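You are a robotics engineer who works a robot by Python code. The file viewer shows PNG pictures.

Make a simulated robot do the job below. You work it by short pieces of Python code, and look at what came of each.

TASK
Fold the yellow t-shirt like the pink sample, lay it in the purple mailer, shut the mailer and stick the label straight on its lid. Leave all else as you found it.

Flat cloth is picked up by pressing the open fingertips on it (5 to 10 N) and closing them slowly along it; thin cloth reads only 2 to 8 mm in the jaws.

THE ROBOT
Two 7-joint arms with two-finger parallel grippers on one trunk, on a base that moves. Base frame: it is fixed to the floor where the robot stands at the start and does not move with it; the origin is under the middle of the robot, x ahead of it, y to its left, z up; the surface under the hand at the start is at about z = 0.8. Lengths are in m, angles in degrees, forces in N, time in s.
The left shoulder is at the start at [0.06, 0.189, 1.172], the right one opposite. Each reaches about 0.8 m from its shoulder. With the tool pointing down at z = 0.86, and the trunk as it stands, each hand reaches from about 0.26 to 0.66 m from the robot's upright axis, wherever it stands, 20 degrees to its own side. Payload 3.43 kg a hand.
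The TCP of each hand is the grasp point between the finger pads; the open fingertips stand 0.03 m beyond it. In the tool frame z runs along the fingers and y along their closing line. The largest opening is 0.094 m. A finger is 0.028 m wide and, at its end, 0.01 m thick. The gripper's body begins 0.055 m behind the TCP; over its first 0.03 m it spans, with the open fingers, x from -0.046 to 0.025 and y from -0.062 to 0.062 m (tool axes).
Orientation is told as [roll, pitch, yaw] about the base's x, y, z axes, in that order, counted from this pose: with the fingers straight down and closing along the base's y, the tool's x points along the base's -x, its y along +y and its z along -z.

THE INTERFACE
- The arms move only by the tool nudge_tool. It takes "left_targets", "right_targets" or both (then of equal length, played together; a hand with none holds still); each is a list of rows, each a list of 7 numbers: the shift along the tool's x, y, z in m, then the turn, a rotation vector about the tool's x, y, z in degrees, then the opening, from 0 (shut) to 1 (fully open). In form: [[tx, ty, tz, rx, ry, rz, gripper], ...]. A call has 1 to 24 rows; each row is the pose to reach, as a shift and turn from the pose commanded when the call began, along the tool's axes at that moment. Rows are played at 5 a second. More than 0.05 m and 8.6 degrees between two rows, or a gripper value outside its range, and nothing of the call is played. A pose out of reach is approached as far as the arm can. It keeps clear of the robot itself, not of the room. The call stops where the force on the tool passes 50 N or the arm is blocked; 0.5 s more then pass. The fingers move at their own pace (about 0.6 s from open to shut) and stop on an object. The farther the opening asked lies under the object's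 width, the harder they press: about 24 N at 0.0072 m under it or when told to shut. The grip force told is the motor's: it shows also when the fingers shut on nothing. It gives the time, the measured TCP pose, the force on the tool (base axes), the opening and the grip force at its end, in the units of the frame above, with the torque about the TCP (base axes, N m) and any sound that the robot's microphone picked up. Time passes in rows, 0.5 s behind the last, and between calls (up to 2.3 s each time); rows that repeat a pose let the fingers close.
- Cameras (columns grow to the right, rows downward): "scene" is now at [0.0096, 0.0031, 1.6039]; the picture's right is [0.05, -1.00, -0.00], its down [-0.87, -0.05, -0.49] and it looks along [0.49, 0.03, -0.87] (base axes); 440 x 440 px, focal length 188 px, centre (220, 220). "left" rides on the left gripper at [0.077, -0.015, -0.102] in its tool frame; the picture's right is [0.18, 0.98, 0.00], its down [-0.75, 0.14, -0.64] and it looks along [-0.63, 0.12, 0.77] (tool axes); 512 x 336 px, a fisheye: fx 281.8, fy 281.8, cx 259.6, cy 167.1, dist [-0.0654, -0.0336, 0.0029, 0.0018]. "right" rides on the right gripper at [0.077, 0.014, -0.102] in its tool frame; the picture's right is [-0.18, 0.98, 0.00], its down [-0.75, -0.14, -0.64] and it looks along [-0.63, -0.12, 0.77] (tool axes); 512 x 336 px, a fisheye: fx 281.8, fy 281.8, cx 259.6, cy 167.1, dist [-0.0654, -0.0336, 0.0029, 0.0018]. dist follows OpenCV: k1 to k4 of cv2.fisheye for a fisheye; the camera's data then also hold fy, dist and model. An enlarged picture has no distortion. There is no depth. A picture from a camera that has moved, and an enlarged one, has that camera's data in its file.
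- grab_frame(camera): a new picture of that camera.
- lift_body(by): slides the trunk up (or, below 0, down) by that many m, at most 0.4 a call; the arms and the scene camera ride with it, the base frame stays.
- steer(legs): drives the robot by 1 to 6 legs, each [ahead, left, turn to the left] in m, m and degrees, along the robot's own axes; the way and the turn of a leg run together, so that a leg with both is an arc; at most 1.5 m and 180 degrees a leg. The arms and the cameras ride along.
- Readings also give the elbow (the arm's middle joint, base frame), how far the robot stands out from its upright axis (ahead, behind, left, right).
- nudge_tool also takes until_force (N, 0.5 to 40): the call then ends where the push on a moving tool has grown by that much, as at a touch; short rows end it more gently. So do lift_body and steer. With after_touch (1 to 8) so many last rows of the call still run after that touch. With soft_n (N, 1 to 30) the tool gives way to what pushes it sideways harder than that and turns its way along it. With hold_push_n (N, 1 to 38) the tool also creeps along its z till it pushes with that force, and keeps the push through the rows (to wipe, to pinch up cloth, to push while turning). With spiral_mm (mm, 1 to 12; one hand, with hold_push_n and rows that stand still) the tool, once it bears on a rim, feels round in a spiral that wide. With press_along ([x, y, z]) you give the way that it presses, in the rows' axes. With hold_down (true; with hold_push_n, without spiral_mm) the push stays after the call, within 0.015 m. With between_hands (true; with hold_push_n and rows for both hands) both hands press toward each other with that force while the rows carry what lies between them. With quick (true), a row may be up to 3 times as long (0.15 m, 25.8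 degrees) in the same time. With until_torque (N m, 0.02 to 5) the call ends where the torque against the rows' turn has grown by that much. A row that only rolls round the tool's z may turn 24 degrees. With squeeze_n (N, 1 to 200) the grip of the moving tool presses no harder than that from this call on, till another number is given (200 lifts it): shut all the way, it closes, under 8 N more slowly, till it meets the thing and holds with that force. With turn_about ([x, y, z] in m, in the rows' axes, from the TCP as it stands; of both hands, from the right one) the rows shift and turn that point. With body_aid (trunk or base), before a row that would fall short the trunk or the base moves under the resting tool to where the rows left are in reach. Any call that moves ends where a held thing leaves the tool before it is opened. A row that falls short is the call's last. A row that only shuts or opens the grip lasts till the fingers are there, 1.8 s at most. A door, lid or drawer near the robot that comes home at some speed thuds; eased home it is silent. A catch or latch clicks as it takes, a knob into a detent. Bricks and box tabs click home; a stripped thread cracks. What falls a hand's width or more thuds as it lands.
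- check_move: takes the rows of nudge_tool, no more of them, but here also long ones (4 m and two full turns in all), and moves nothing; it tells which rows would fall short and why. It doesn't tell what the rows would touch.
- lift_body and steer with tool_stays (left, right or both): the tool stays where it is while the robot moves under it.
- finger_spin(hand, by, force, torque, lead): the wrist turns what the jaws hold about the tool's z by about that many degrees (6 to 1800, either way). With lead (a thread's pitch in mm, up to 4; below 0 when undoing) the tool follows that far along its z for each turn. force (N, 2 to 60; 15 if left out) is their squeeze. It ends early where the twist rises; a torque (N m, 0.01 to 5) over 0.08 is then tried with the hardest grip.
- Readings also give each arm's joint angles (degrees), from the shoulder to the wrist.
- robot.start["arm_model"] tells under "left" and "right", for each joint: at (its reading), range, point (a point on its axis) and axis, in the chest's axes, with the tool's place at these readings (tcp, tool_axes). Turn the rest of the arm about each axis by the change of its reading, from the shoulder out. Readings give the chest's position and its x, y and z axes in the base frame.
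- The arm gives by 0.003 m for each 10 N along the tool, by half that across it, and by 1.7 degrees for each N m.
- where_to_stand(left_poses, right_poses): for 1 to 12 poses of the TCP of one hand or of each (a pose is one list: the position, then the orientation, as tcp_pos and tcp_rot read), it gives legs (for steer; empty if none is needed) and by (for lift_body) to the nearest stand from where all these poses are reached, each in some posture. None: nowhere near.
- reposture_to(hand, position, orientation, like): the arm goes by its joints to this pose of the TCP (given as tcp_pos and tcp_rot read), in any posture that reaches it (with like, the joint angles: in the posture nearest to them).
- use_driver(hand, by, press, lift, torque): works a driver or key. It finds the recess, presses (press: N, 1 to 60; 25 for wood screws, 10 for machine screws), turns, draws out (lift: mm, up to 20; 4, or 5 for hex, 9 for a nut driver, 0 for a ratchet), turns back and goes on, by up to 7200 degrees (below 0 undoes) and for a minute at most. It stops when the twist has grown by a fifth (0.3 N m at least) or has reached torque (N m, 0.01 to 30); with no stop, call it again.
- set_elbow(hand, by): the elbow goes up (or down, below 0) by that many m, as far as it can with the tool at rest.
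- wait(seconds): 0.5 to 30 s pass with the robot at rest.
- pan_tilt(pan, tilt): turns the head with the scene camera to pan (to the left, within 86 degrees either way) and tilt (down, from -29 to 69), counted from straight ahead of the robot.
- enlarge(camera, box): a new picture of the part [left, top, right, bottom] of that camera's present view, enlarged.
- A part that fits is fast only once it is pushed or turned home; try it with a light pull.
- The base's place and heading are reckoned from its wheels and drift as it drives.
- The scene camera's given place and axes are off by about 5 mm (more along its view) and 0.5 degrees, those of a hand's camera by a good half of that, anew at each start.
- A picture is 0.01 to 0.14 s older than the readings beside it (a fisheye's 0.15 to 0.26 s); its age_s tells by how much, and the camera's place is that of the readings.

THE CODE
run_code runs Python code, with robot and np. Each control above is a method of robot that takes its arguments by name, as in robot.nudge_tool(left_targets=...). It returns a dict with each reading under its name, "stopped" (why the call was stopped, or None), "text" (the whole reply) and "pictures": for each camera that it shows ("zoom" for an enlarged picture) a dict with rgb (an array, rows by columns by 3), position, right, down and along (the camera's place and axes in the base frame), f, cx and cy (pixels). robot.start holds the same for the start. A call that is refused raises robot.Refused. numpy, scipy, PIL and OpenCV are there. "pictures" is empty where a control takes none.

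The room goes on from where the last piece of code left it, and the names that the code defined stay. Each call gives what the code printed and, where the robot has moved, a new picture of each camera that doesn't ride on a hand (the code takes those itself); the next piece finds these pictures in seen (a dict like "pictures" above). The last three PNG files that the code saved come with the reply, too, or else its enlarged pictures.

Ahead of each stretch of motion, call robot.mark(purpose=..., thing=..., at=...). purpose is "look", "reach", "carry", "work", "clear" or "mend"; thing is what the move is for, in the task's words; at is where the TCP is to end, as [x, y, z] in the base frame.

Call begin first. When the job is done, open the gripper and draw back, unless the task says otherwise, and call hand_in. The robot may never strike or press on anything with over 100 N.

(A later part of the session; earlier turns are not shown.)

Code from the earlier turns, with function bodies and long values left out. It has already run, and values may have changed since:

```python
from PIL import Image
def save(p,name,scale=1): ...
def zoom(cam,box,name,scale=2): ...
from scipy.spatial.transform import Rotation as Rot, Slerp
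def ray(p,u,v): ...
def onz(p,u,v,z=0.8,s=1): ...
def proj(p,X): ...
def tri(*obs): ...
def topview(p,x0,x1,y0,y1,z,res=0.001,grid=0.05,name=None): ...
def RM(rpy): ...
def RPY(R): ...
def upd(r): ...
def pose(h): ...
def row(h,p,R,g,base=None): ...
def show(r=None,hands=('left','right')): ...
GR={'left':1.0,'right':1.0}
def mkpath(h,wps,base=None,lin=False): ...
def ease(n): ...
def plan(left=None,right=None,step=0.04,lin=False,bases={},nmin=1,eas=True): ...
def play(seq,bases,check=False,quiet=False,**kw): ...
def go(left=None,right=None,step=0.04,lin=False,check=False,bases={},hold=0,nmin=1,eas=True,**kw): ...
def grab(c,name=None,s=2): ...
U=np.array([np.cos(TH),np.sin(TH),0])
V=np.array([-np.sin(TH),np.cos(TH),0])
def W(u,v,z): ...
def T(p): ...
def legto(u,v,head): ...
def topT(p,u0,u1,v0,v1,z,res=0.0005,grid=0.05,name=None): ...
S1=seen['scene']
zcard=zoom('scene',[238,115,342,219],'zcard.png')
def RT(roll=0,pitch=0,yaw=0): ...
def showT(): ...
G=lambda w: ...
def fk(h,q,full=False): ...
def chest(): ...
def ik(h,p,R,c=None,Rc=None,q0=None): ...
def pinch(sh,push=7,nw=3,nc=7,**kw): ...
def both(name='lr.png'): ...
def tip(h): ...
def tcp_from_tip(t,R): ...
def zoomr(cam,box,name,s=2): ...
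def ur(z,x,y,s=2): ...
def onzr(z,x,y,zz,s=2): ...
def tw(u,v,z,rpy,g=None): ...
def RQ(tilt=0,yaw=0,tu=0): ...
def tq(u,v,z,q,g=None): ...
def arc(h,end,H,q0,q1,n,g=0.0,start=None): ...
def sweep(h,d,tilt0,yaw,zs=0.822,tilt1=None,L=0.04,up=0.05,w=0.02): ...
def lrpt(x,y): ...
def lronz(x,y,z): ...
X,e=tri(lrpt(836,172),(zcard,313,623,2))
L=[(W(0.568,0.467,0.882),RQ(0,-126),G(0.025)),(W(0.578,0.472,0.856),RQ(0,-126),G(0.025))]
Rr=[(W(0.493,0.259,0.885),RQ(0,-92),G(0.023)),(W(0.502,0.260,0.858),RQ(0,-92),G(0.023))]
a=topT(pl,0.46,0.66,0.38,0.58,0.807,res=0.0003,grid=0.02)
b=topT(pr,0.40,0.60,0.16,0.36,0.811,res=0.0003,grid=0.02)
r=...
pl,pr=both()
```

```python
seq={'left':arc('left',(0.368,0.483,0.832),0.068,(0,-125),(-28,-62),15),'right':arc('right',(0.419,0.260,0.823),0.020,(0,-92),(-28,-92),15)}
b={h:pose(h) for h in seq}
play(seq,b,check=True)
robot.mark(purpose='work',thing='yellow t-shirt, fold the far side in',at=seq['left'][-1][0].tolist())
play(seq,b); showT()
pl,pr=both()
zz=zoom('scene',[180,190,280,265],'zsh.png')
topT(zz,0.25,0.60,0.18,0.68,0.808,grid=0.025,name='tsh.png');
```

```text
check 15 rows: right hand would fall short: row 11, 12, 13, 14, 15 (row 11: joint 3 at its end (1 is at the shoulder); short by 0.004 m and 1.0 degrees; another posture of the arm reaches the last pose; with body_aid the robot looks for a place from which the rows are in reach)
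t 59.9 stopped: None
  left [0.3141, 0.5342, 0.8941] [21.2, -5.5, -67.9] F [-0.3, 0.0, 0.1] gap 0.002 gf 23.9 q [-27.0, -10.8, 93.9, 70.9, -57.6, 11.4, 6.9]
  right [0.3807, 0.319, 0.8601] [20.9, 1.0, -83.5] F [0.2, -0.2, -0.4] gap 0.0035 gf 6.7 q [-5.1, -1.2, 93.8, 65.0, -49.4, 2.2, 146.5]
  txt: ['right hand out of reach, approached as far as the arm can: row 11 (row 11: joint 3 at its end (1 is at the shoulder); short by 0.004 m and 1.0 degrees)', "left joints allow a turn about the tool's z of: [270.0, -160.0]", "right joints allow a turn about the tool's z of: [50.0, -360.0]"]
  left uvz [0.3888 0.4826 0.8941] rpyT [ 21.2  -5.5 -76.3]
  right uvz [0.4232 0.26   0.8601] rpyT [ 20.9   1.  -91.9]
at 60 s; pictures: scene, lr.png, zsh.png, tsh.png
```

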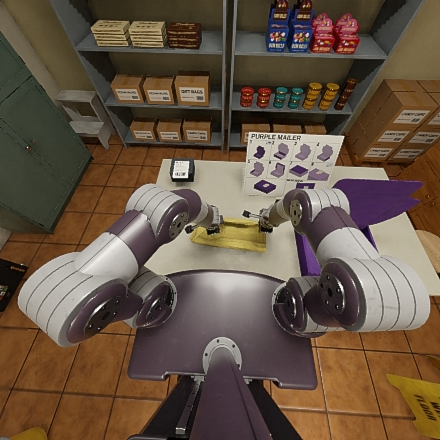

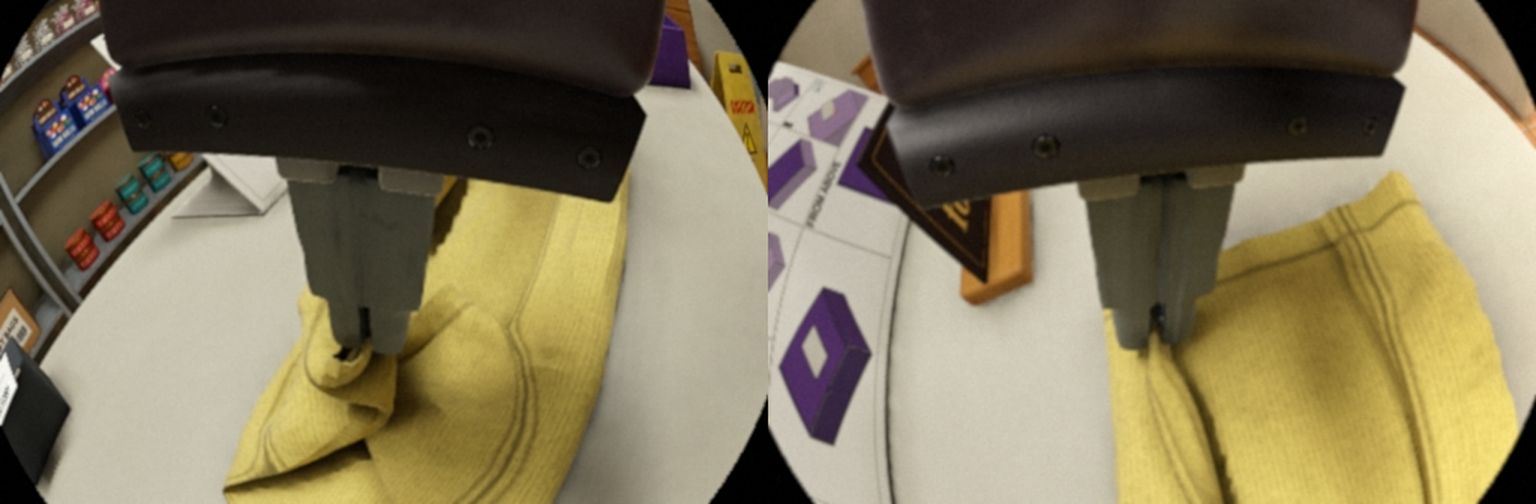

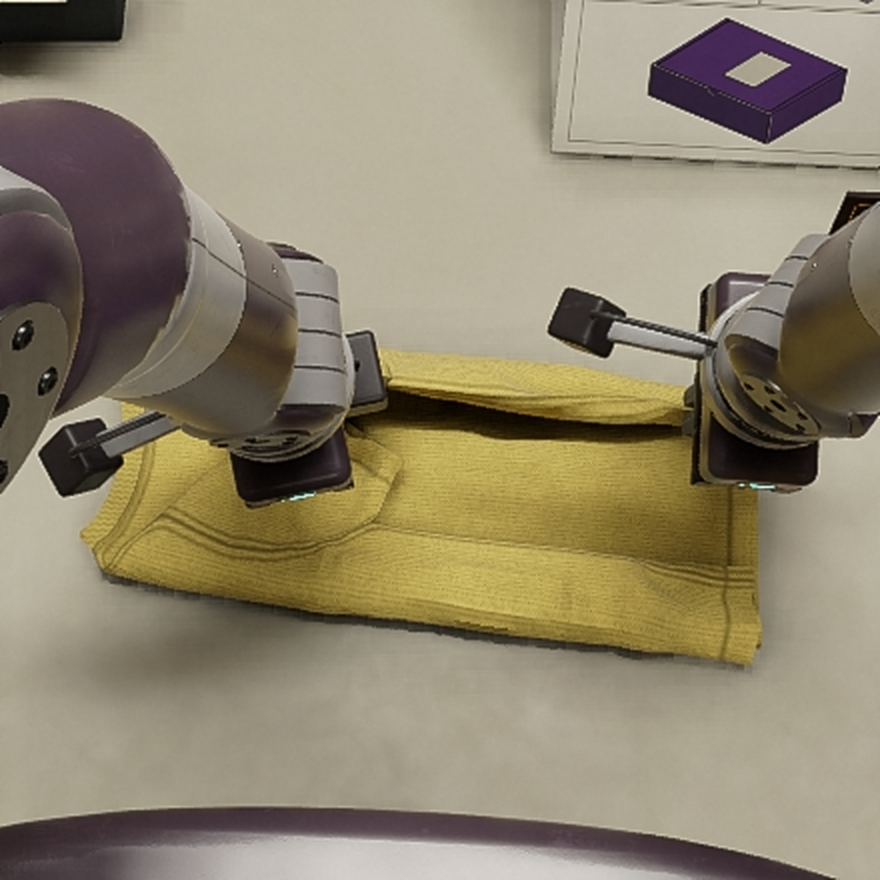

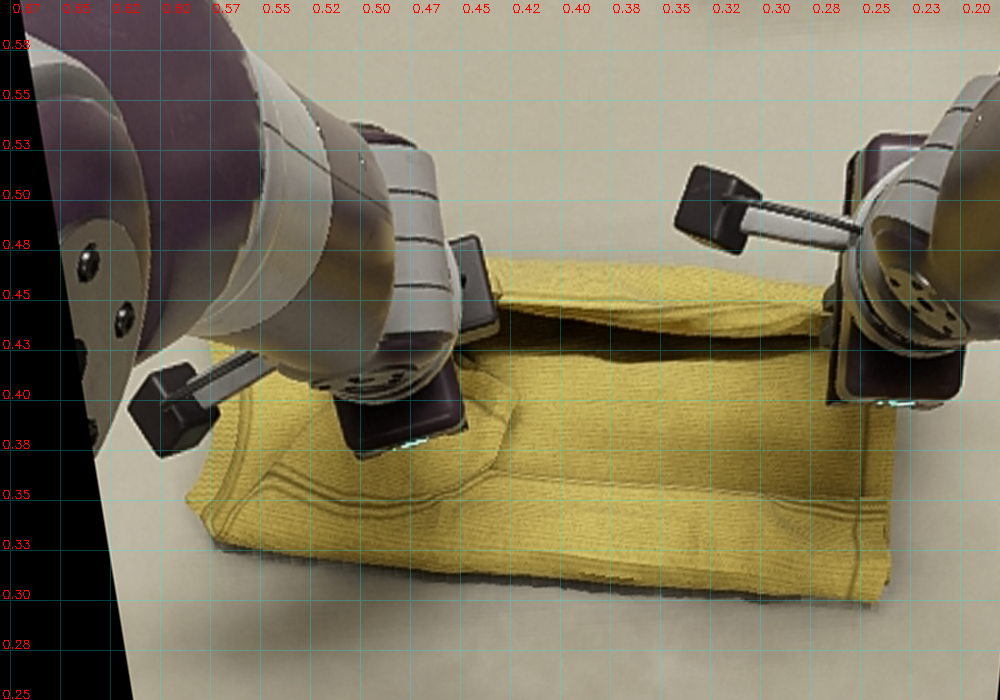

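```python
def okmove(seq,b):
    n=len(next(iter(seq.values())))
    idx=range(n) if n<=24 else np.linspace(0,n-1,24).round().astype(int)
    t=robot.check_move(**{h+'_targets':[row(h,*seq[h][i],b[h]) for i in idx] for h in seq})['text']
    if 'every row is in reach' not in t: print('CHECK:',t); return False
    return True
def run(seq,**kw):
    b={h:pose(h) for h in seq}
    if okmove(seq,b): return play(seq,b,**kw)
def mv(left=None,right=None,step=0.04,lin=False,hold=0,nmin=1,eas=True,dry=False,**kw):
    seq,b=plan(left,right,step,lin,{},nmin,eas)
    for h in seq: seq[h]+= [seq[h][-1]]*hold
    ok=okmove(seq,b)
    if dry: print('dry',ok,len(next(iter(seq.values())))); return ok
    if ok: return play(seq,b,**kw)
print(T(tip('left')),T(tip('right')))
for tl in (-18,-12,-6):
    mv(left=[tq(0.380,0.483,0.85,(tl-2,-69)),tq(0.368,0.483,0.832,(tl,-62))],right=[tq(0.419,0.260,0.823,(tl,-92))],step=0.012,dry=True)
```

```text
[0.3999 0.4825 0.8663] [0.4339 0.2601 0.8321]
dry True 7
dry True 8
dry True 10
at 60 s; pictures: scene
```

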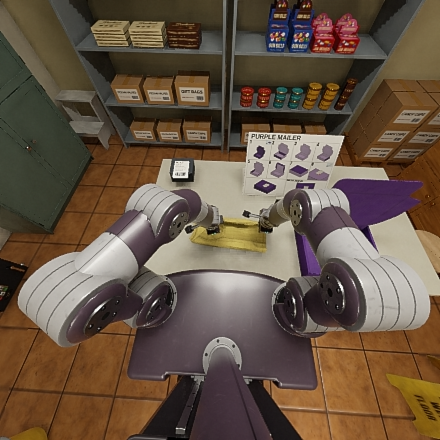

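```python
mv(left=[tq(0.380,0.483,0.85,(-17,-69)),tq(0.368,0.483,0.832,(-14,-62))],right=[tq(0.418,0.260,0.823,(-15,-92))],step=0.012); showT()
pl,pr=both()
zz=zoom('scene',[180,190,280,265],'zsh.png')
topT(zz,0.25,0.60,0.18,0.68,0.808,grid=0.025,name='tsh.png');
```

```text
t 62.0 stopped: None
  left [0.286, 0.5303, 0.8611] [12.4, -6.7, -54.3] F [-0.1, 0.1, -0.2] gap 0.002 gf 23.5 q [-27.2, 1.2, 87.2, 73.5, -49.3, 8.2, 13.2]
  right [0.3679, 0.3175, 0.8516] [15.0, 0.6, -83.6] F [-0.1, -0.1, -0.3] gap 0.0035 gf 7.6 q [-5.1, 10.3, 79.4, 74.0, -47.3, 1.9, 144.5]
  txt: ["left joints allow a turn about the tool's z of: [290.0, -170.0]", "right joints allow a turn about the tool's z of: [70.0, -360.0]"]
  left uvz [0.3604 0.4828 0.8611] rpyT [ 12.4  -6.7 -62.7]
  right uvz [0.4103 0.2604 0.8516] rpyT [ 15.    0.6 -92. ]
at 62 s; pictures: scene, lr.png, zsh.png, tsh.png
```

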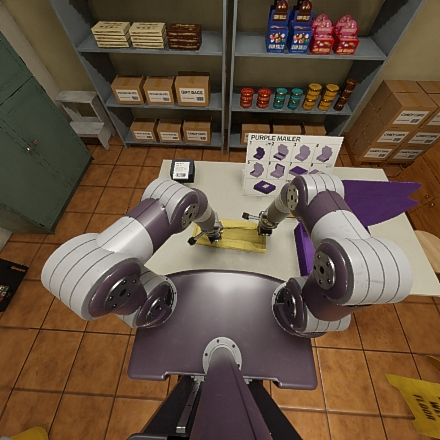

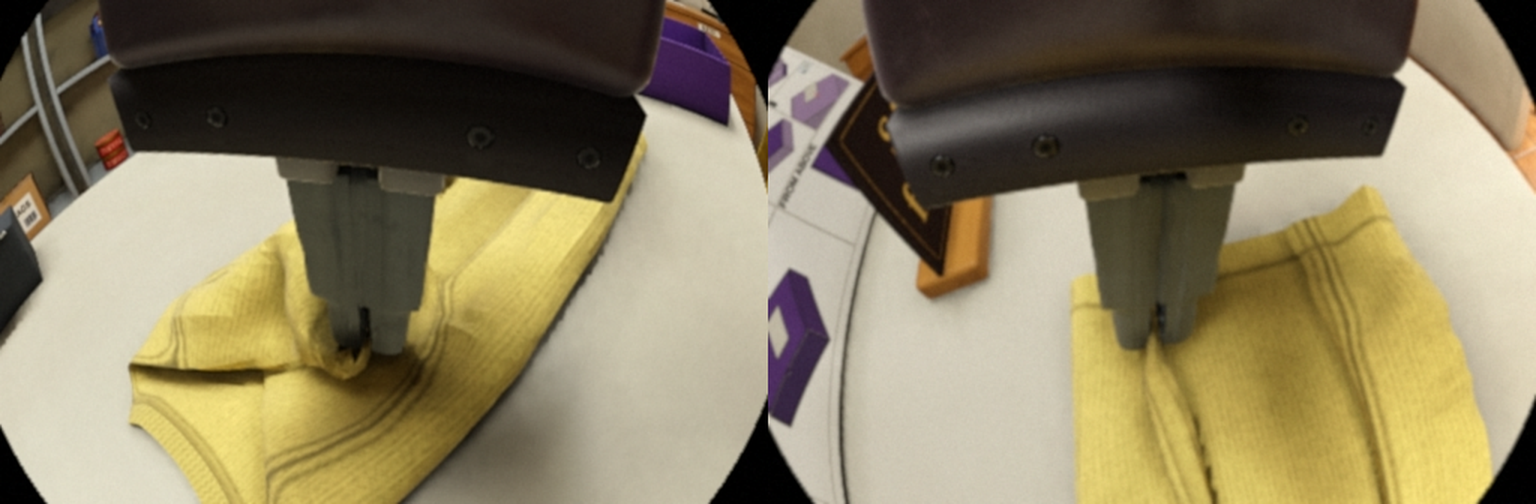

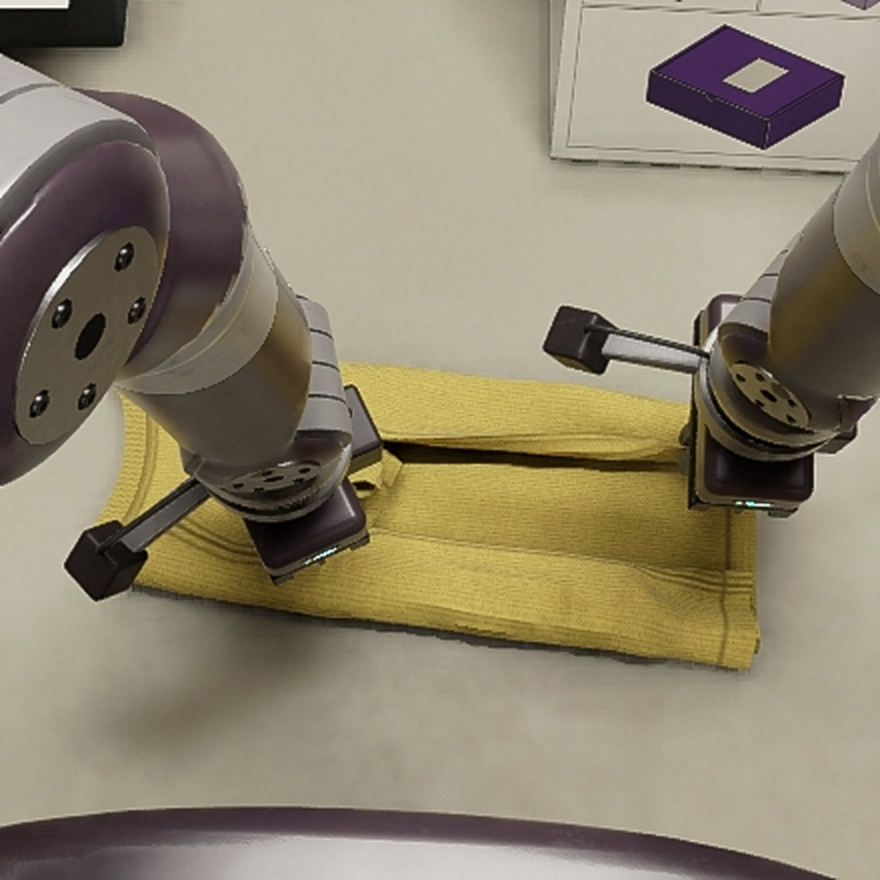

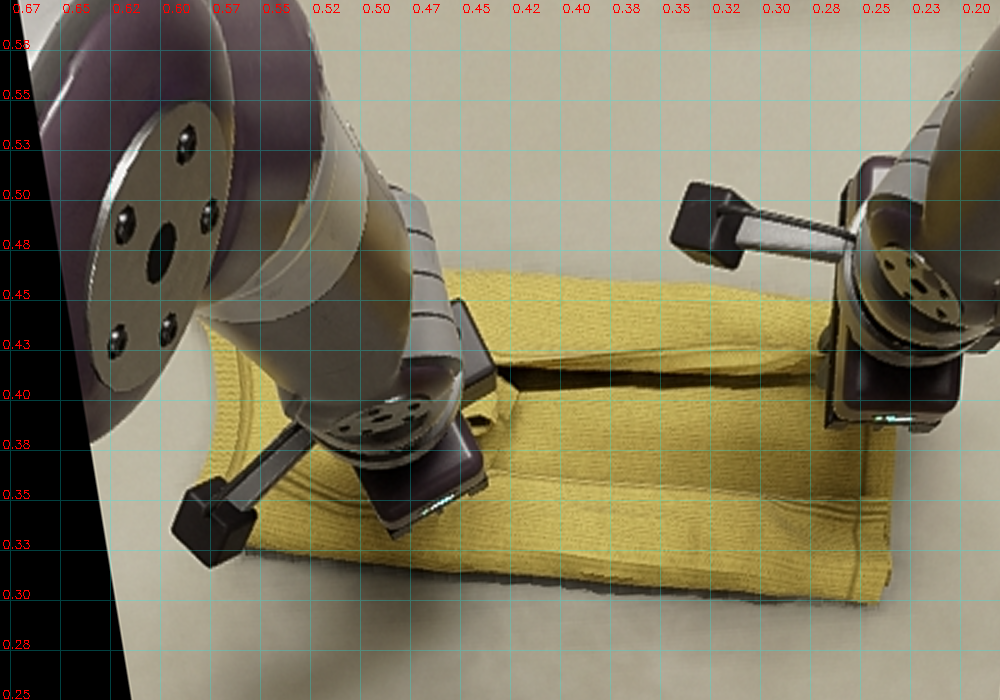

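```python
def pre(h,d,dist,tilt,yaw):
    s=T(tip(h))+np.array([d[0],d[1],0])*dist; return s,[tq(*s,(tilt,yaw),0.0)]
def sweep(h,d,tilt0,yaw,zs=0.822,tilt1=None,L=0.04,up=0.05,w=0.02,s=None):
    s=T(tip(h)) if s is None else s; d=np.array([d[0],d[1],0.]); t1=tilt0*0.3 if tilt1 is None else tilt1; out=[]
    for dist,z,tl,g in [(0.003,s[2]+0.001,tilt0*0.9,0.011),(0.008,s[2]+0.002,tilt0*0.75,w),(0.008+L*0.25,zs+0.001,tilt0*0.55,w),(0.008+L*0.55,zs,tilt0*0.35,w),(0.008+L*0.85,zs,tilt0*0.15,w),(0.008+L*1.1,zs+0.008,t1,w),(0.008+L*1.3,zs+up*0.55,t1*0.6,w),(0.008+L*1.4,zs+up,t1*0.2,w)]:
        q=s+d*dist; out.append(tq(q[0],q[1],z,(tl,yaw),G(g)))
    return out
sl,al=pre('left',(-0.87,-0.5),0.005,-13,-62); sr,ar=pre('right',(-1,0.04),0.006,-14,-92)
seq={'left':al+sweep('left',(-0.87,-0.5),-13,-62,zs=0.831,L=0.04,tilt1=0,s=sl),'right':ar+sweep('right',(-1,0.04),-14,-92,zs=0.822,L=0.035,tilt1=0,s=sr,up=0.06)}
robot.mark(purpose='clear',thing='yellow t-shirt, far side',at=seq['left'][-1][0].tolist())
run(seq); showT()
pl,pr=both()
zz=zoom('scene',[180,190,280,265],'zsh.png')
topT(zz,0.25,0.60,0.18,0.68,0.808,grid=0.025,name='tsh.png');
```

```text
t 64.7 stopped: None
  left [0.239, 0.4888, 0.9106] [0.7, 0.0, -53.4] F [-0.2, -0.2, 0.0] gap 0.0198 gf 0.1 q [-33.8, 43.3, 4.2, 130.4, -20.1, 1.7, -8.2]
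  right [0.3125, 0.3117, 0.9118] [0.6, -0.5, -83.6] F [0.7, -0.1, -0.3] gap 0.02 gf 0.1 q [-6.1, 45.3, -0.1, 133.3, -32.6, 1.1, 130.8]
  txt: ["left joints allow a turn about the tool's z of: [230.0, -190.0]", "right joints allow a turn about the tool's z of: [60.0, -360.0]"]
  left uvz [0.3078 0.4486 0.9106] rpyT [  0.7   0.  -61.8]
  right uvz [0.3547 0.2627 0.9118] rpyT [  0.6  -0.5 -92. ]
at 65 s; pictures: scene, lr.png, zsh.png, tsh.png
```

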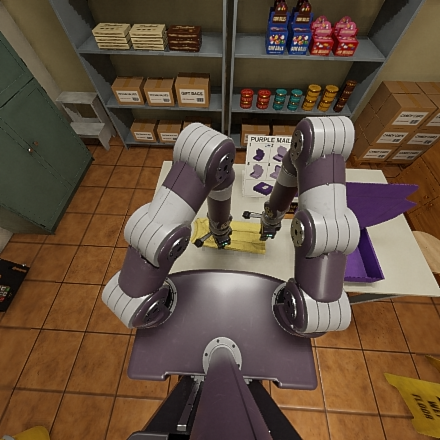

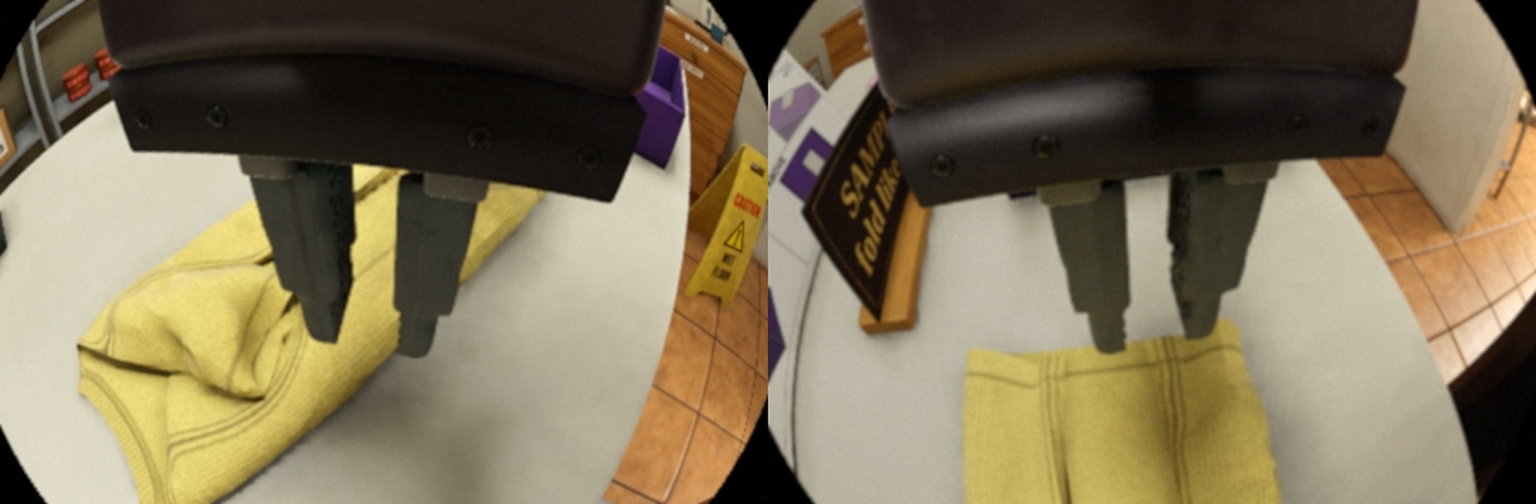

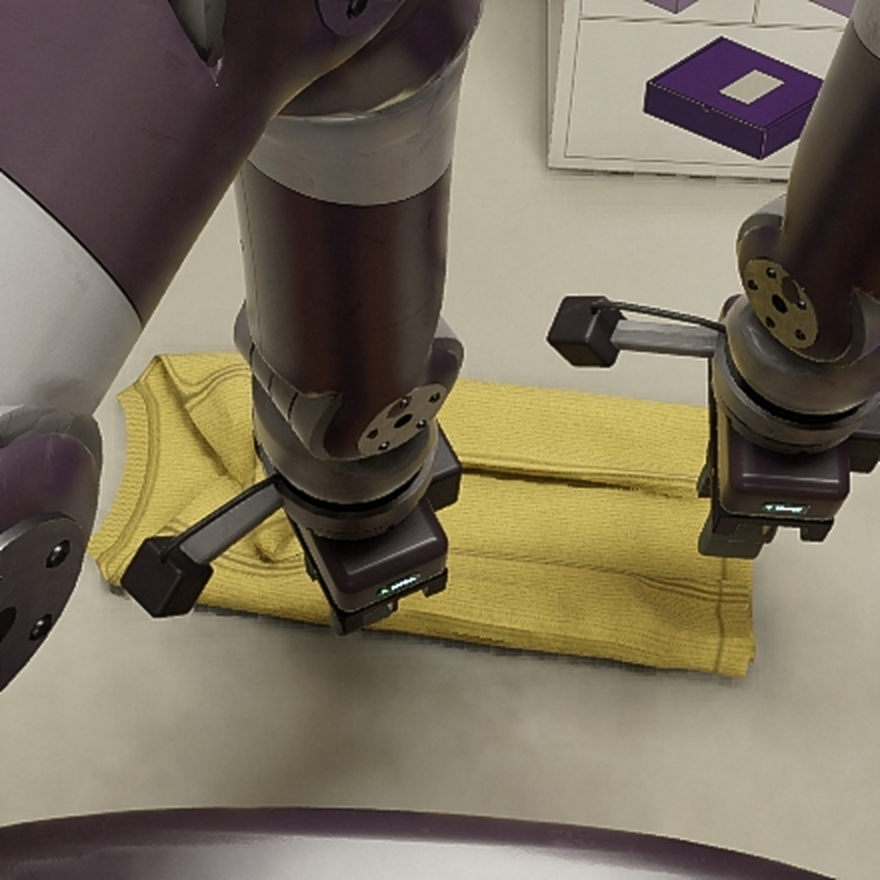

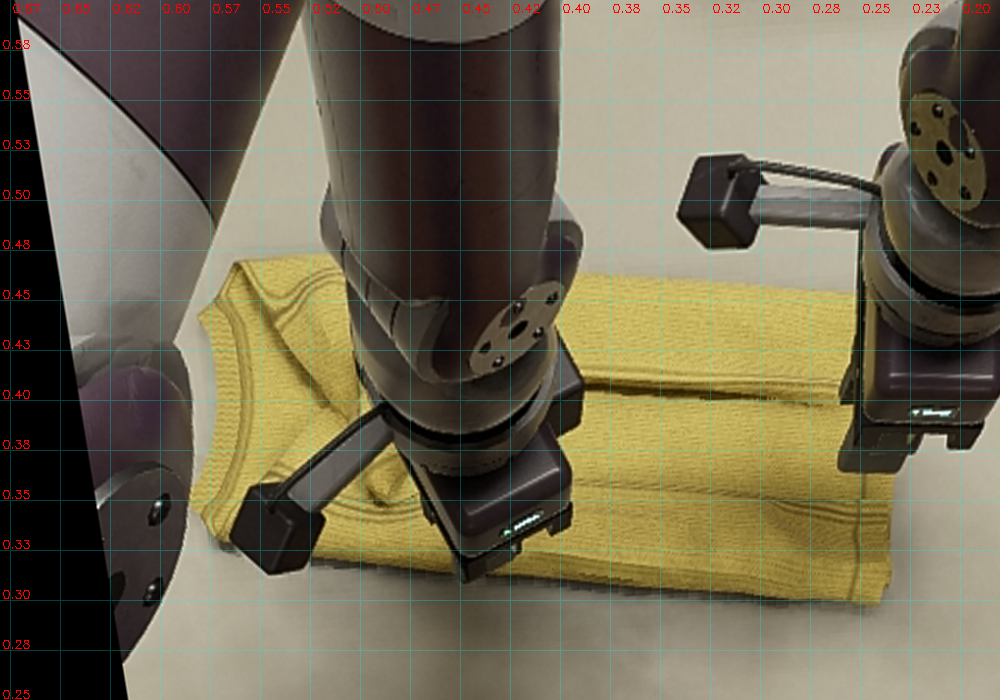

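```python
def segd(a,b,c,d):
    t=np.linspace(0,1,25)[:,None]; P1=a+(b-a)*t; P2=c+(d-c)*t
    return np.linalg.norm(P1[:,None]-P2[None],axis=2).min()
def links(h,q,c,Rc):
    p,R,pts=fk(h,q,True); pts=[c+Rc@x for x in pts]; p=c+Rc@p; R=Rc@R
    return [(pts[2],pts[3],0.06),(pts[3],pts[4],0.052),(pts[4],pts[5],0.04),(pts[5],p-R[:,2]*0.1,0.04)]
qn={'left':[-15,50,25,80,0,25,-100],'right':[-5,45,20,95,0,20,0]}
def evalst(u,v,hd,poses):
    c=W(u,v,1.1715); Rc=Rot.from_euler('z',8.4+hd,degrees=True).as_matrix(); out=[]
    for Lp,Rp in poses:
        ql,e1,e2=ik('left',Lp[0],Lp[1],c,Rc,qn['left']); qr,e3,e4=ik('right',Rp[0],Rp[1],c,Rc,qn['right'])
        dm=min(segd(a,b,c_,d)-r1-r2 for a,b,r1 in links('left',ql,c,Rc) for c_,d,r2 in links('right',qr,c,Rc))
        out.append('d%.3f e%.0f/%.0f q6 %.0f/%.0f q7 %.0f/%.0f q1 %.0f/%.0f'%(dm,e1,e3,ql[5],qr[5],ql[6],qr[6],ql[0],qr[0]))
    print(u,v,hd,' | '.join(out))
poses=[(tq(0.456,0.565,0.806,(0,-180)),tq(0.338,0.57,0.806,(0,0))),(tq(0.445,0.41,0.88,(0,-180)),tq(0.327,0.415,0.88,(0,0))),(tq(0.435,0.24,0.825,(0,-180)),tq(0.317,0.245,0.825,(0,0)))]
for st in [(0,0.42,0),(0,0.42,-25),(0,0.42,-40),(-0.03,0.5,-25),(-0.03,0.5,-35),(-0.03,0.5,-45),(-0.03,0.56,-30),(-0.03,0.56,-40)]: evalst(*st,poses)
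zl=zoomr('left',[280,0,512,200],'za.png')
topT(zl,0.28,0.52,0.42,0.64,0.812,res=0.0003,grid=0.02,name='t2.png');
```

```text
0 0.42 0 d-0.021 e0/0 q6 15/25 q7 -170/50 q1 -7/-50 | d-0.019 e0/0 q6 31/13 q7 -153/34 q1 -27/-34 | d-0.007 e0/0 q6 45/-5 q7 -136/3 q1 -44/-3
0 0.42 -25 d-0.013 e0/0 q6 0/38 q7 -141/43 q1 25/-68 | d0.017 e0/0 q6 18/25 q7 -153/28 q1 -2/-53 | d0.003 e0/0 q6 28/10 q7 -133/3 q1 -22/-28
0 0.42 -40 d0.027 e0/0 q6 0/45 q7 -144/39 q1 47/-79 | d0.015 e0/0 q6 11/31 q7 -157/24 q1 17/-64 | d0.029 e0/0 q6 20/18 q7 -133/1 q1 -7/-41
-0.03 0.5 -25 d0.018 e0/0 q6 11/32 q7 -167/34 q1 12/-59 | d0.021 e0/0 q6 28/24 q7 -145/16 q1 -10/-41 | d0.021 e0/0 q6 45/15 q7 -129/-9 q1 -26/-16
-0.03 0.5 -35 d0.022 e0/0 q6 7/37 q7 -170/31 q1 25/-66 | d0.031 e0/0 q6 23/29 q7 -146/14 q1 1/-49 | d0.029 e0/0 q6 37/21 q7 -129/-10 q1 -16/-26
-0.03 0.5 -45 d0.015 e0/0 q6 0/42 q7 -138/28 q1 40/-73 | d0.033 e0/0 q6 18/34 q7 -149/11 q1 14/-56 | d0.031 e0/0 q6 30/27 q7 -129/-10 q1 -6/-35
-0.03 0.56 -30 d0.023 e0/0 q6 12/28 q7 -159/26 q1 9/-56 | d0.027 e0/0 q6 32/25 q7 -139/7 q1 -11/-37 | d0.023 e0/0 q6 53/21 q7 -125/-18 q1 -25/-13
-0.03 0.56 -40 d0.029 e0/0 q6 8/34 q7 -162/23 q1 22/-63 | d0.031 e0/0 q6 26/30 q7 -140/5 q1 0/-45 | d0.027 e0/0 q6 44/27 q7 -125/-18 q1 -15/-23
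at 65 s; pictures: za.png, t2.png
```

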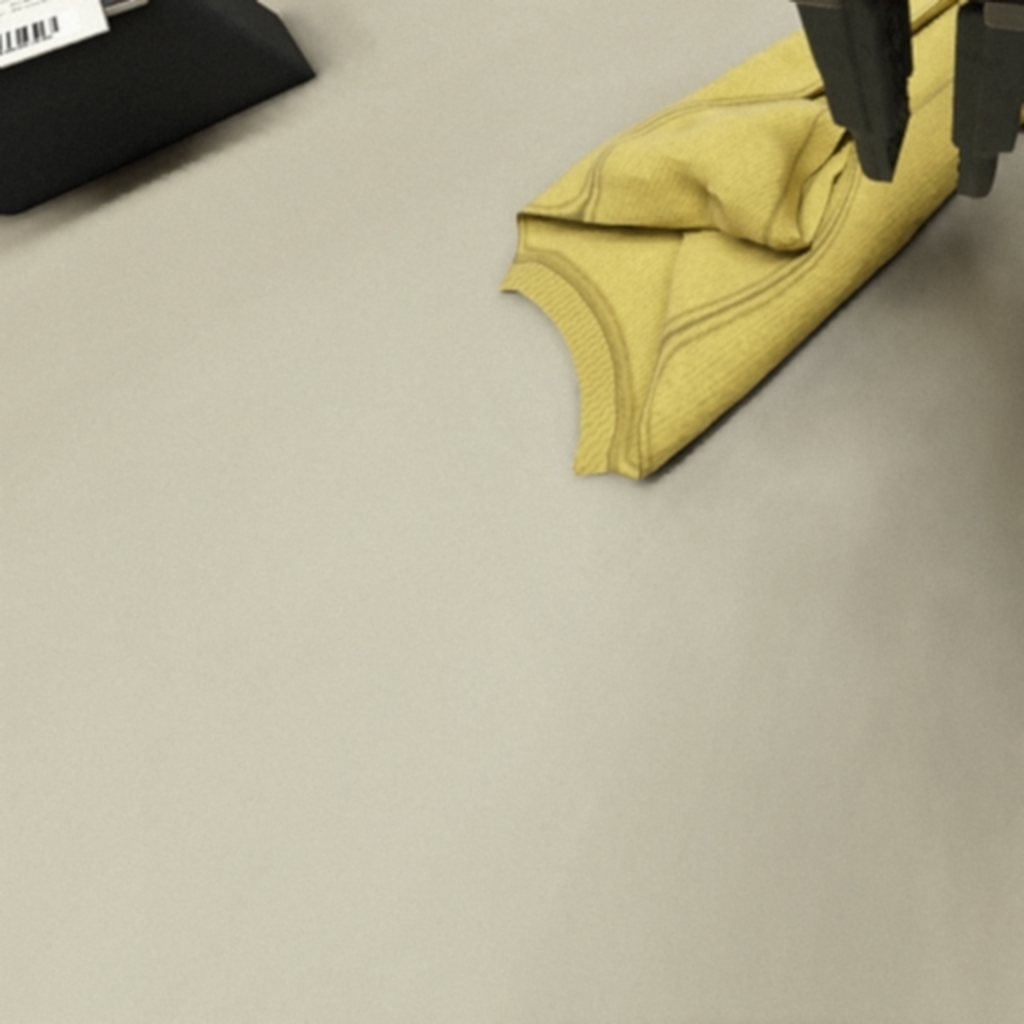

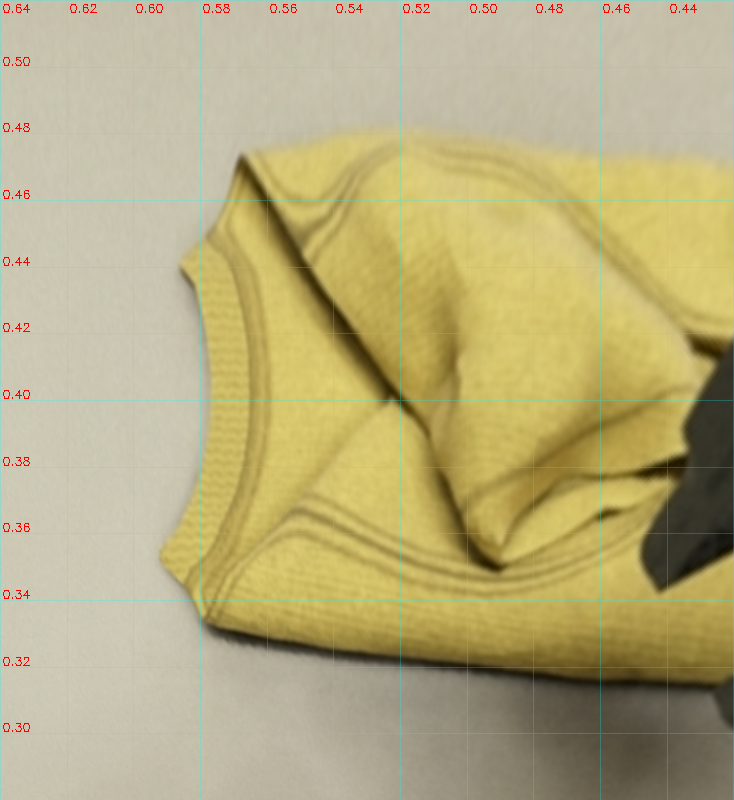

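```python
print('table FL corner',T(onz(S1,137,263,0.803)))
robot.mark(purpose='reach',thing='yellow t-shirt, both shoulders',at=W(0.463,0.56,0.835).tolist())
r=upd(robot.steer(legs=[legto(-0.035,0.535,8.4-35)])); print(r['stopped'],r['robot x, y, heading'],r['stands out']); showT(); show()
L=[(W(0.36,0.51,0.92),RQ(0,-140),G(0.03)),(W(0.463,0.560,0.90),RQ(0,-178),G(0.032)),(W(0.463,0.558,0.865),RQ(0,-182),G(0.032))]
Rr=[(W(0.21,0.32,0.92),RQ(0,-70),G(0.025)),(W(0.31,0.52,0.905),RQ(0,-10),G(0.03)),(W(0.341,0.568,0.865),RQ(0,-2),G(0.032))]
mv(left=L,right=Rr,dry=True)
```

```text
table FL corner [0.1629 0.7956 0.803 ]
None [-0.1151, 0.529, -26.1] [0.4, 0.26, 0.28, 0.26]
  left uvz [0.2312 0.3866 0.9104] rpyT [  0.6   0.  -96.4]
  right uvz [0.1646 0.2073 0.9119] rpyT [   0.6   -0.5 -126.5]
t 67.1 stopped: None
  left [0.1722, 0.4162, 0.9104] [0.6, 0.0, -88.0] F [0.2, 0.0, 0.0] gap 0.0198 gf 0.0 q [-33.8, 43.7, 3.4, 130.8, -19.6, 1.8, -8.7]
  right [0.1326, 0.2291, 0.9119] [0.6, -0.5, -118.1] F [0.2, -0.1, 0.1] gap 0.02 gf 0.0 q [-6.1, 45.9, -1.3, 133.9, -32.1, 1.1, 130.4]
dry True 19
at 67 s; pictures: scene
```

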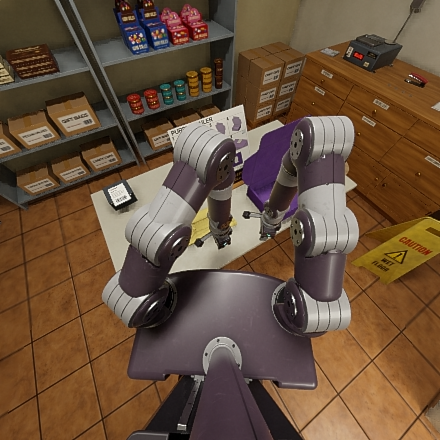

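```python
def dryrows(left=None,right=None):
    args={}
    for h,w in (('left',left),('right',right)):
        if w: args[h+'_targets']=[row(h,x[0],x[1],x[2] if len(x)>2 and x[2] is not None else GR[h]) for x in w]
    t=robot.check_move(**args)['text']; print(t); return 'every row is in reach' in t
La=[tq(0.463,0.555,0.804,(0,-182),0),tq(0.46,0.49,0.86,(0,-182),0),tq(0.455,0.40,0.88,(0,-182),0),tq(0.45,0.31,0.865,(0,-182),0),tq(0.445,0.25,0.83,(0,-182),0),tq(0.445,0.21,0.83,(0,-182),0.3)]
Ra=[tq(0.341,0.562,0.807,(0,-2),0),tq(0.338,0.495,0.86,(0,-2),0),tq(0.333,0.405,0.88,(0,-2),0),tq(0.328,0.315,0.865,(0,-2),0),tq(0.323,0.255,0.83,(0,-2),0),tq(0.323,0.215,0.83,(0,-2),0.3)]
if dryrows(L+La,Rr+Ra):
    mv(left=L,right=Rr); showT()
    pl,pr=both()
    a=topT(pl,0.38,0.54,0.48,0.64,0.809,res=0.0003,grid=0.02); b=topT(pr,0.27,0.43,0.48,0.64,0.812,res=0.0003,grid=0.02)
    Image.fromarray(np.hstack([a,b])).save('t2.png')
```

```text
left hand would fall short: row 2 (row 2: the arm can't take that pose from this posture; short by 0.117 m and 38.0 degrees; another posture of the arm reaches the last pose; with body_aid the robot looks for a place from which the rows are in reach)
at 67 s; pictures: scene
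```

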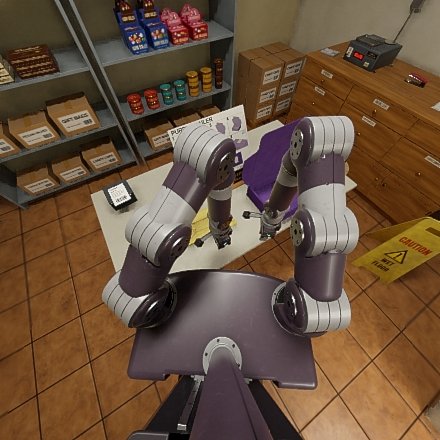

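```python
mv(left=L,right=Rr); showT()
pl,pr=both()
a=topT(pl,0.38,0.54,0.48,0.64,0.809,res=0.0003,grid=0.02); b=topT(pr,0.27,0.43,0.48,0.64,0.812,res=0.0003,grid=0.02)
Image.fromarray(np.hstack([a,b])).save('t2.png')
dryrows(La,Ra)
```

```text
t 73.6 stopped: None
  left [0.3775, 0.6207, 0.8654] [0.2, 0.1, -173.4] F [-0.1, 0.2, 0.1] gap 0.0328 gf 0.1 q [17.8, 39.4, 32.4, 95.0, 0.5, 12.9, -165.7]
  right [0.2543, 0.6104, 0.8647] [-0.2, -0.2, 6.5] F [-0.2, 0.0, -0.1] gap 0.032 gf 0.0 q [-61.1, 75.9, -16.9, 88.1, -0.5, 32.8, 29.1]
  txt: ["left joints allow a turn about the tool's z of: [0.0, -330.0]", "right joints allow a turn about the tool's z of: [140.0, -200.0]"]
  left uvz [0.4641 0.5589 0.8654] rpyT [  0.2   0.1 178.2]
  right uvz [0.3407 0.5667 0.8647] rpyT [-0.2 -0.2 -1.9]
every row is in reach
at 74 s; pictures: scene, lr.png, t2.png
```

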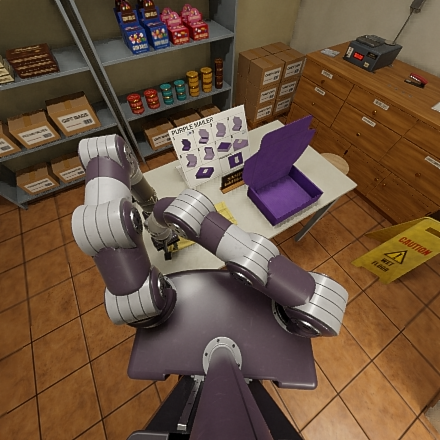

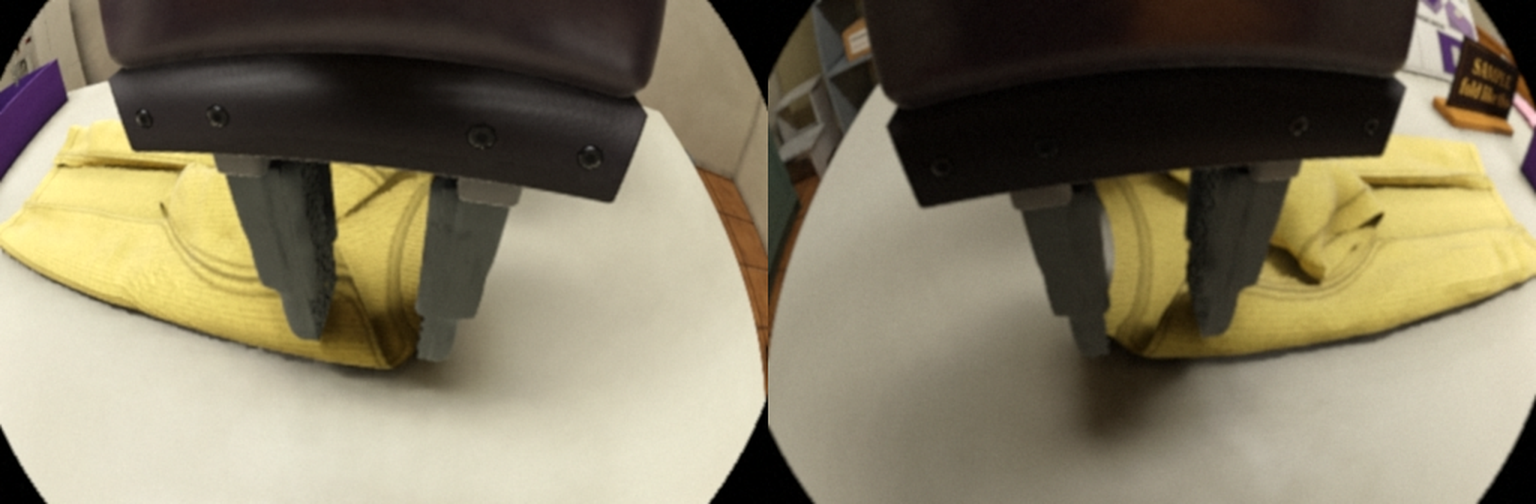

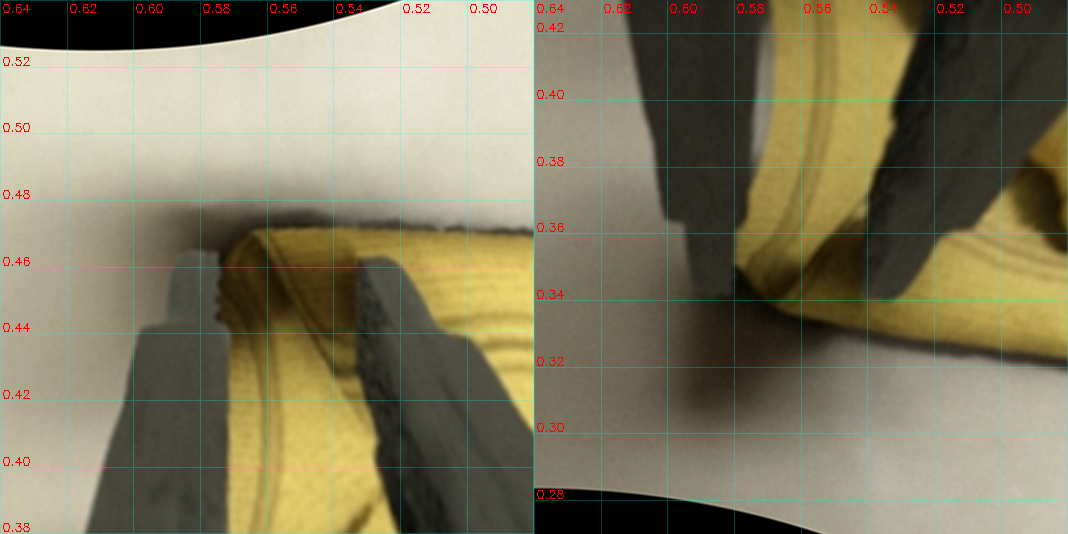

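```python
r=mv(left=[(W(0.4615,0.5585,0.852),RQ(0,-182),G(0.035)),(W(0.4615,0.5585,0.838),RQ(0,-182),G(0.035))],right=[(W(0.341,0.5635,0.853),RQ(0,-2),G(0.035)),(W(0.341,0.5635,0.841),RQ(0,-2),G(0.035))],step=0.008,until_force=4); showT()
pl,pr=both('lr0.png')
robot.mark(purpose='work',thing='yellow t-shirt, pinch the shoulders',at=W(0.4615,0.548,0.835).tolist())
pinch({'left':-0.010*V,'right':-0.010*V},push=7,nw=3,nc=6)
pl,pr=both()
```

```text
t 75.2 stopped: None
  left [0.3743, 0.6198, 0.838] [-0.2, 0.0, -173.9] F [0.0, 0.2, 0.6] gap 0.0357 gf 0.1 q [17.3, 43.8, 33.5, 92.2, -1.5, 10.5, -163.9]
  right [0.255, 0.608, 0.8415] [0.0, 0.3, 6.5] F [-0.2, -0.3, 2.0] gap 0.035 gf 0.0 q [-60.6, 79.0, -16.0, 85.3, 0.3, 31.9, 28.0]
  txt: ["left joints allow a turn about the tool's z of: [10.0, -330.0]", "right joints allow a turn about the tool's z of: [140.0, -200.0]"]
  left uvz [0.4608 0.5585 0.838 ] rpyT [ -0.2   0.  177.7]
  right uvz [0.3411 0.5642 0.8415] rpyT [-0.   0.3 -1.9]
t 78.0 stopped: None
  left [0.3753, 0.6102, 0.8352] [0.0, 0.0, -173.8] F [-0.9, 1.7, 6.2] gap 0.0055 gf 4.2 q [16.0, 44.8, 33.1, 91.3, -0.2, 10.7, -163.7]
  right [0.2565, 0.599, 0.8401] [0.1, -0.1, 6.1] F [0.1, 1.5, 7.1] gap 0.0053 gf 3.5 q [-59.6, 78.5, -15.5, 86.5, 0.1, 30.3, 27.5]
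["left joints allow a turn about the tool's z of: [10.0, -330.0]", "right joints allow a turn about the tool's z of: [140.0, -200.0]"]
  left uvz [0.4604 0.5488 0.8352] rpyT [  0.    0.  177.8]
  right uvz [0.3413 0.5551 0.8401] rpyT [ 0.1 -0.1 -2.3]
at 78 s; pictures: scene, lr0.png, lr.png
```

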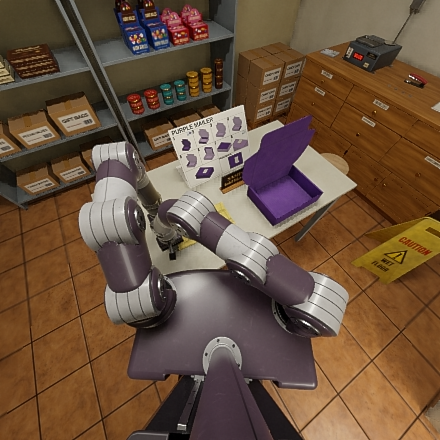

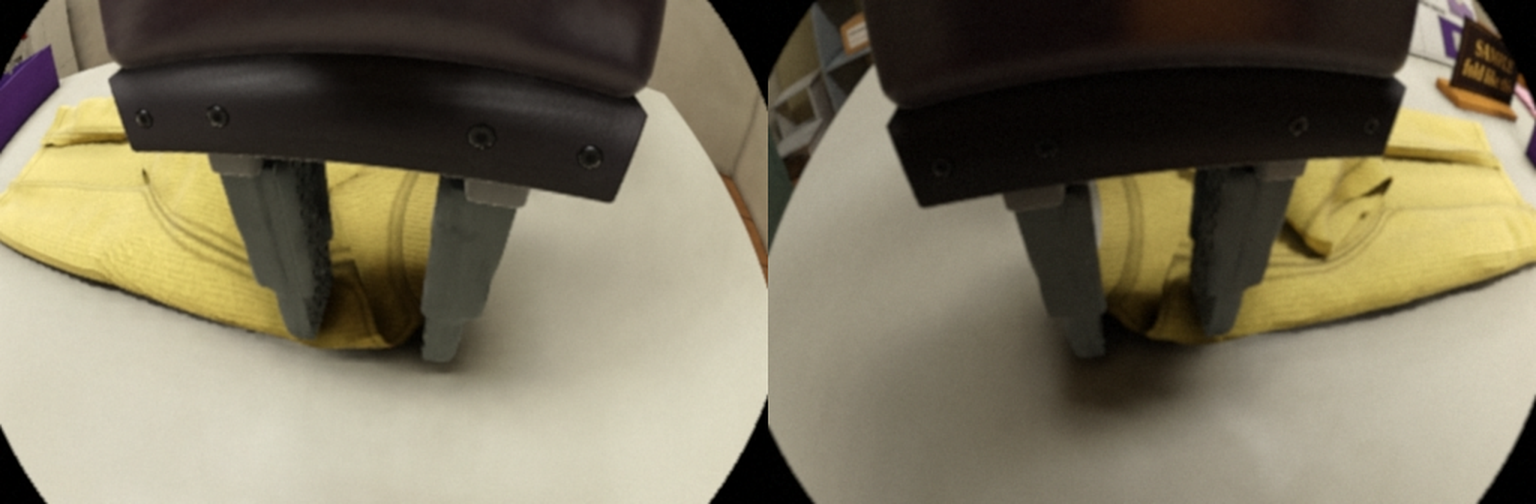

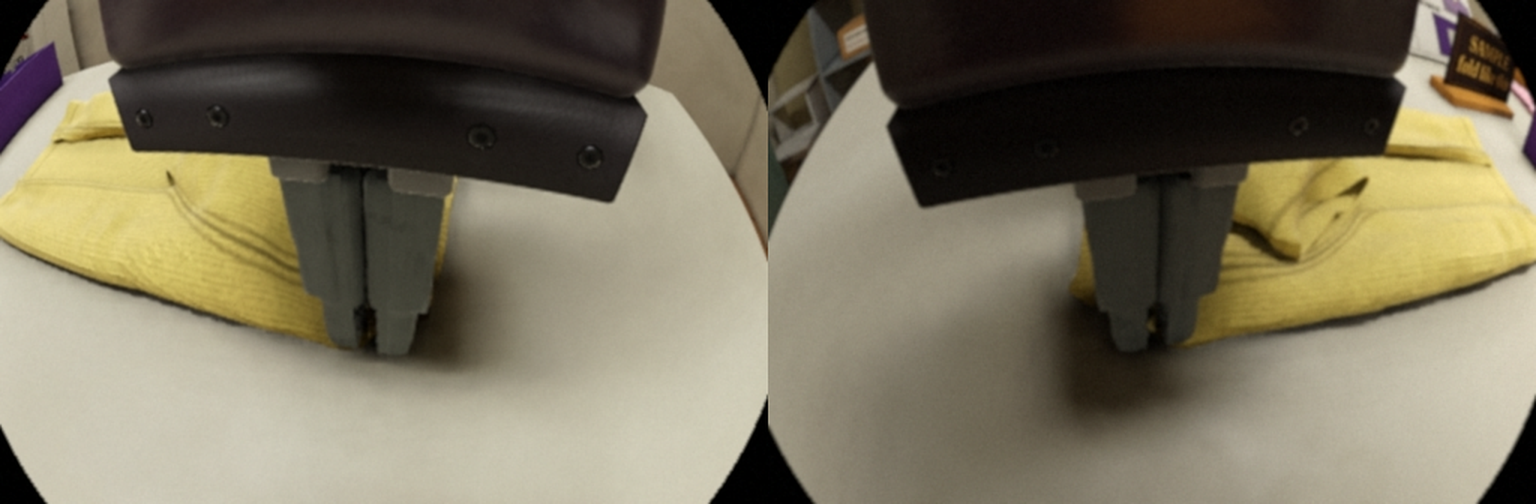

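```python
seq={'left':arc('left',(0.441,0.268,0.842),0.072,(0,-182),(0,-185),18),'right':arc('right',(0.321,0.277,0.845),0.072,(0,-2),(0,-5),18)}
robot.mark(purpose='work',thing='yellow t-shirt, fold in half',at=W(0.438,0.247,0.853).tolist())
run(seq); showT()
pl,pr=both()
a=topT(pl,0.27,0.51,0.18,0.48,0.812,res=0.0004,grid=0.02); b=topT(pr,0.27,0.51,0.18,0.48,0.815,res=0.0004,grid=0.02)
Image.fromarray(np.hstack([a,b])).save('t2.png')
zz=zoom('scene',[165,180,255,260],'zsh.png')
```

```text
t 82.8 stopped: None
  left [0.3979, 0.3292, 0.8686] [-0.3, 0.0, -176.6] F [-0.6, 0.3, 0.1] gap 0.0027 gf 24.2 q [-16.4, 63.4, 14.9, 60.9, -0.3, 40.9, -134.0]
  right [0.2774, 0.3194, 0.8724] [0.4, 0.3, 3.9] F [0.2, 0.2, -0.1] gap 0.0027 gf 23.9 q [-24.3, 64.1, -8.8, 104.1, 0.8, 20.8, -6.3]
  txt: ["left joints allow a turn about the tool's z of: [30.0, -300.0]", "right joints allow a turn about the tool's z of: [180.0, -160.0]"]
  left uvz [0.4417 0.2675 0.8686] rpyT [ -0.3   0.  175. ]
  right uvz [0.3211 0.2755 0.8724] rpyT [ 0.4  0.3 -4.5]
at 83 s; pictures: scene, lr.png, t2.png, zsh.png
```

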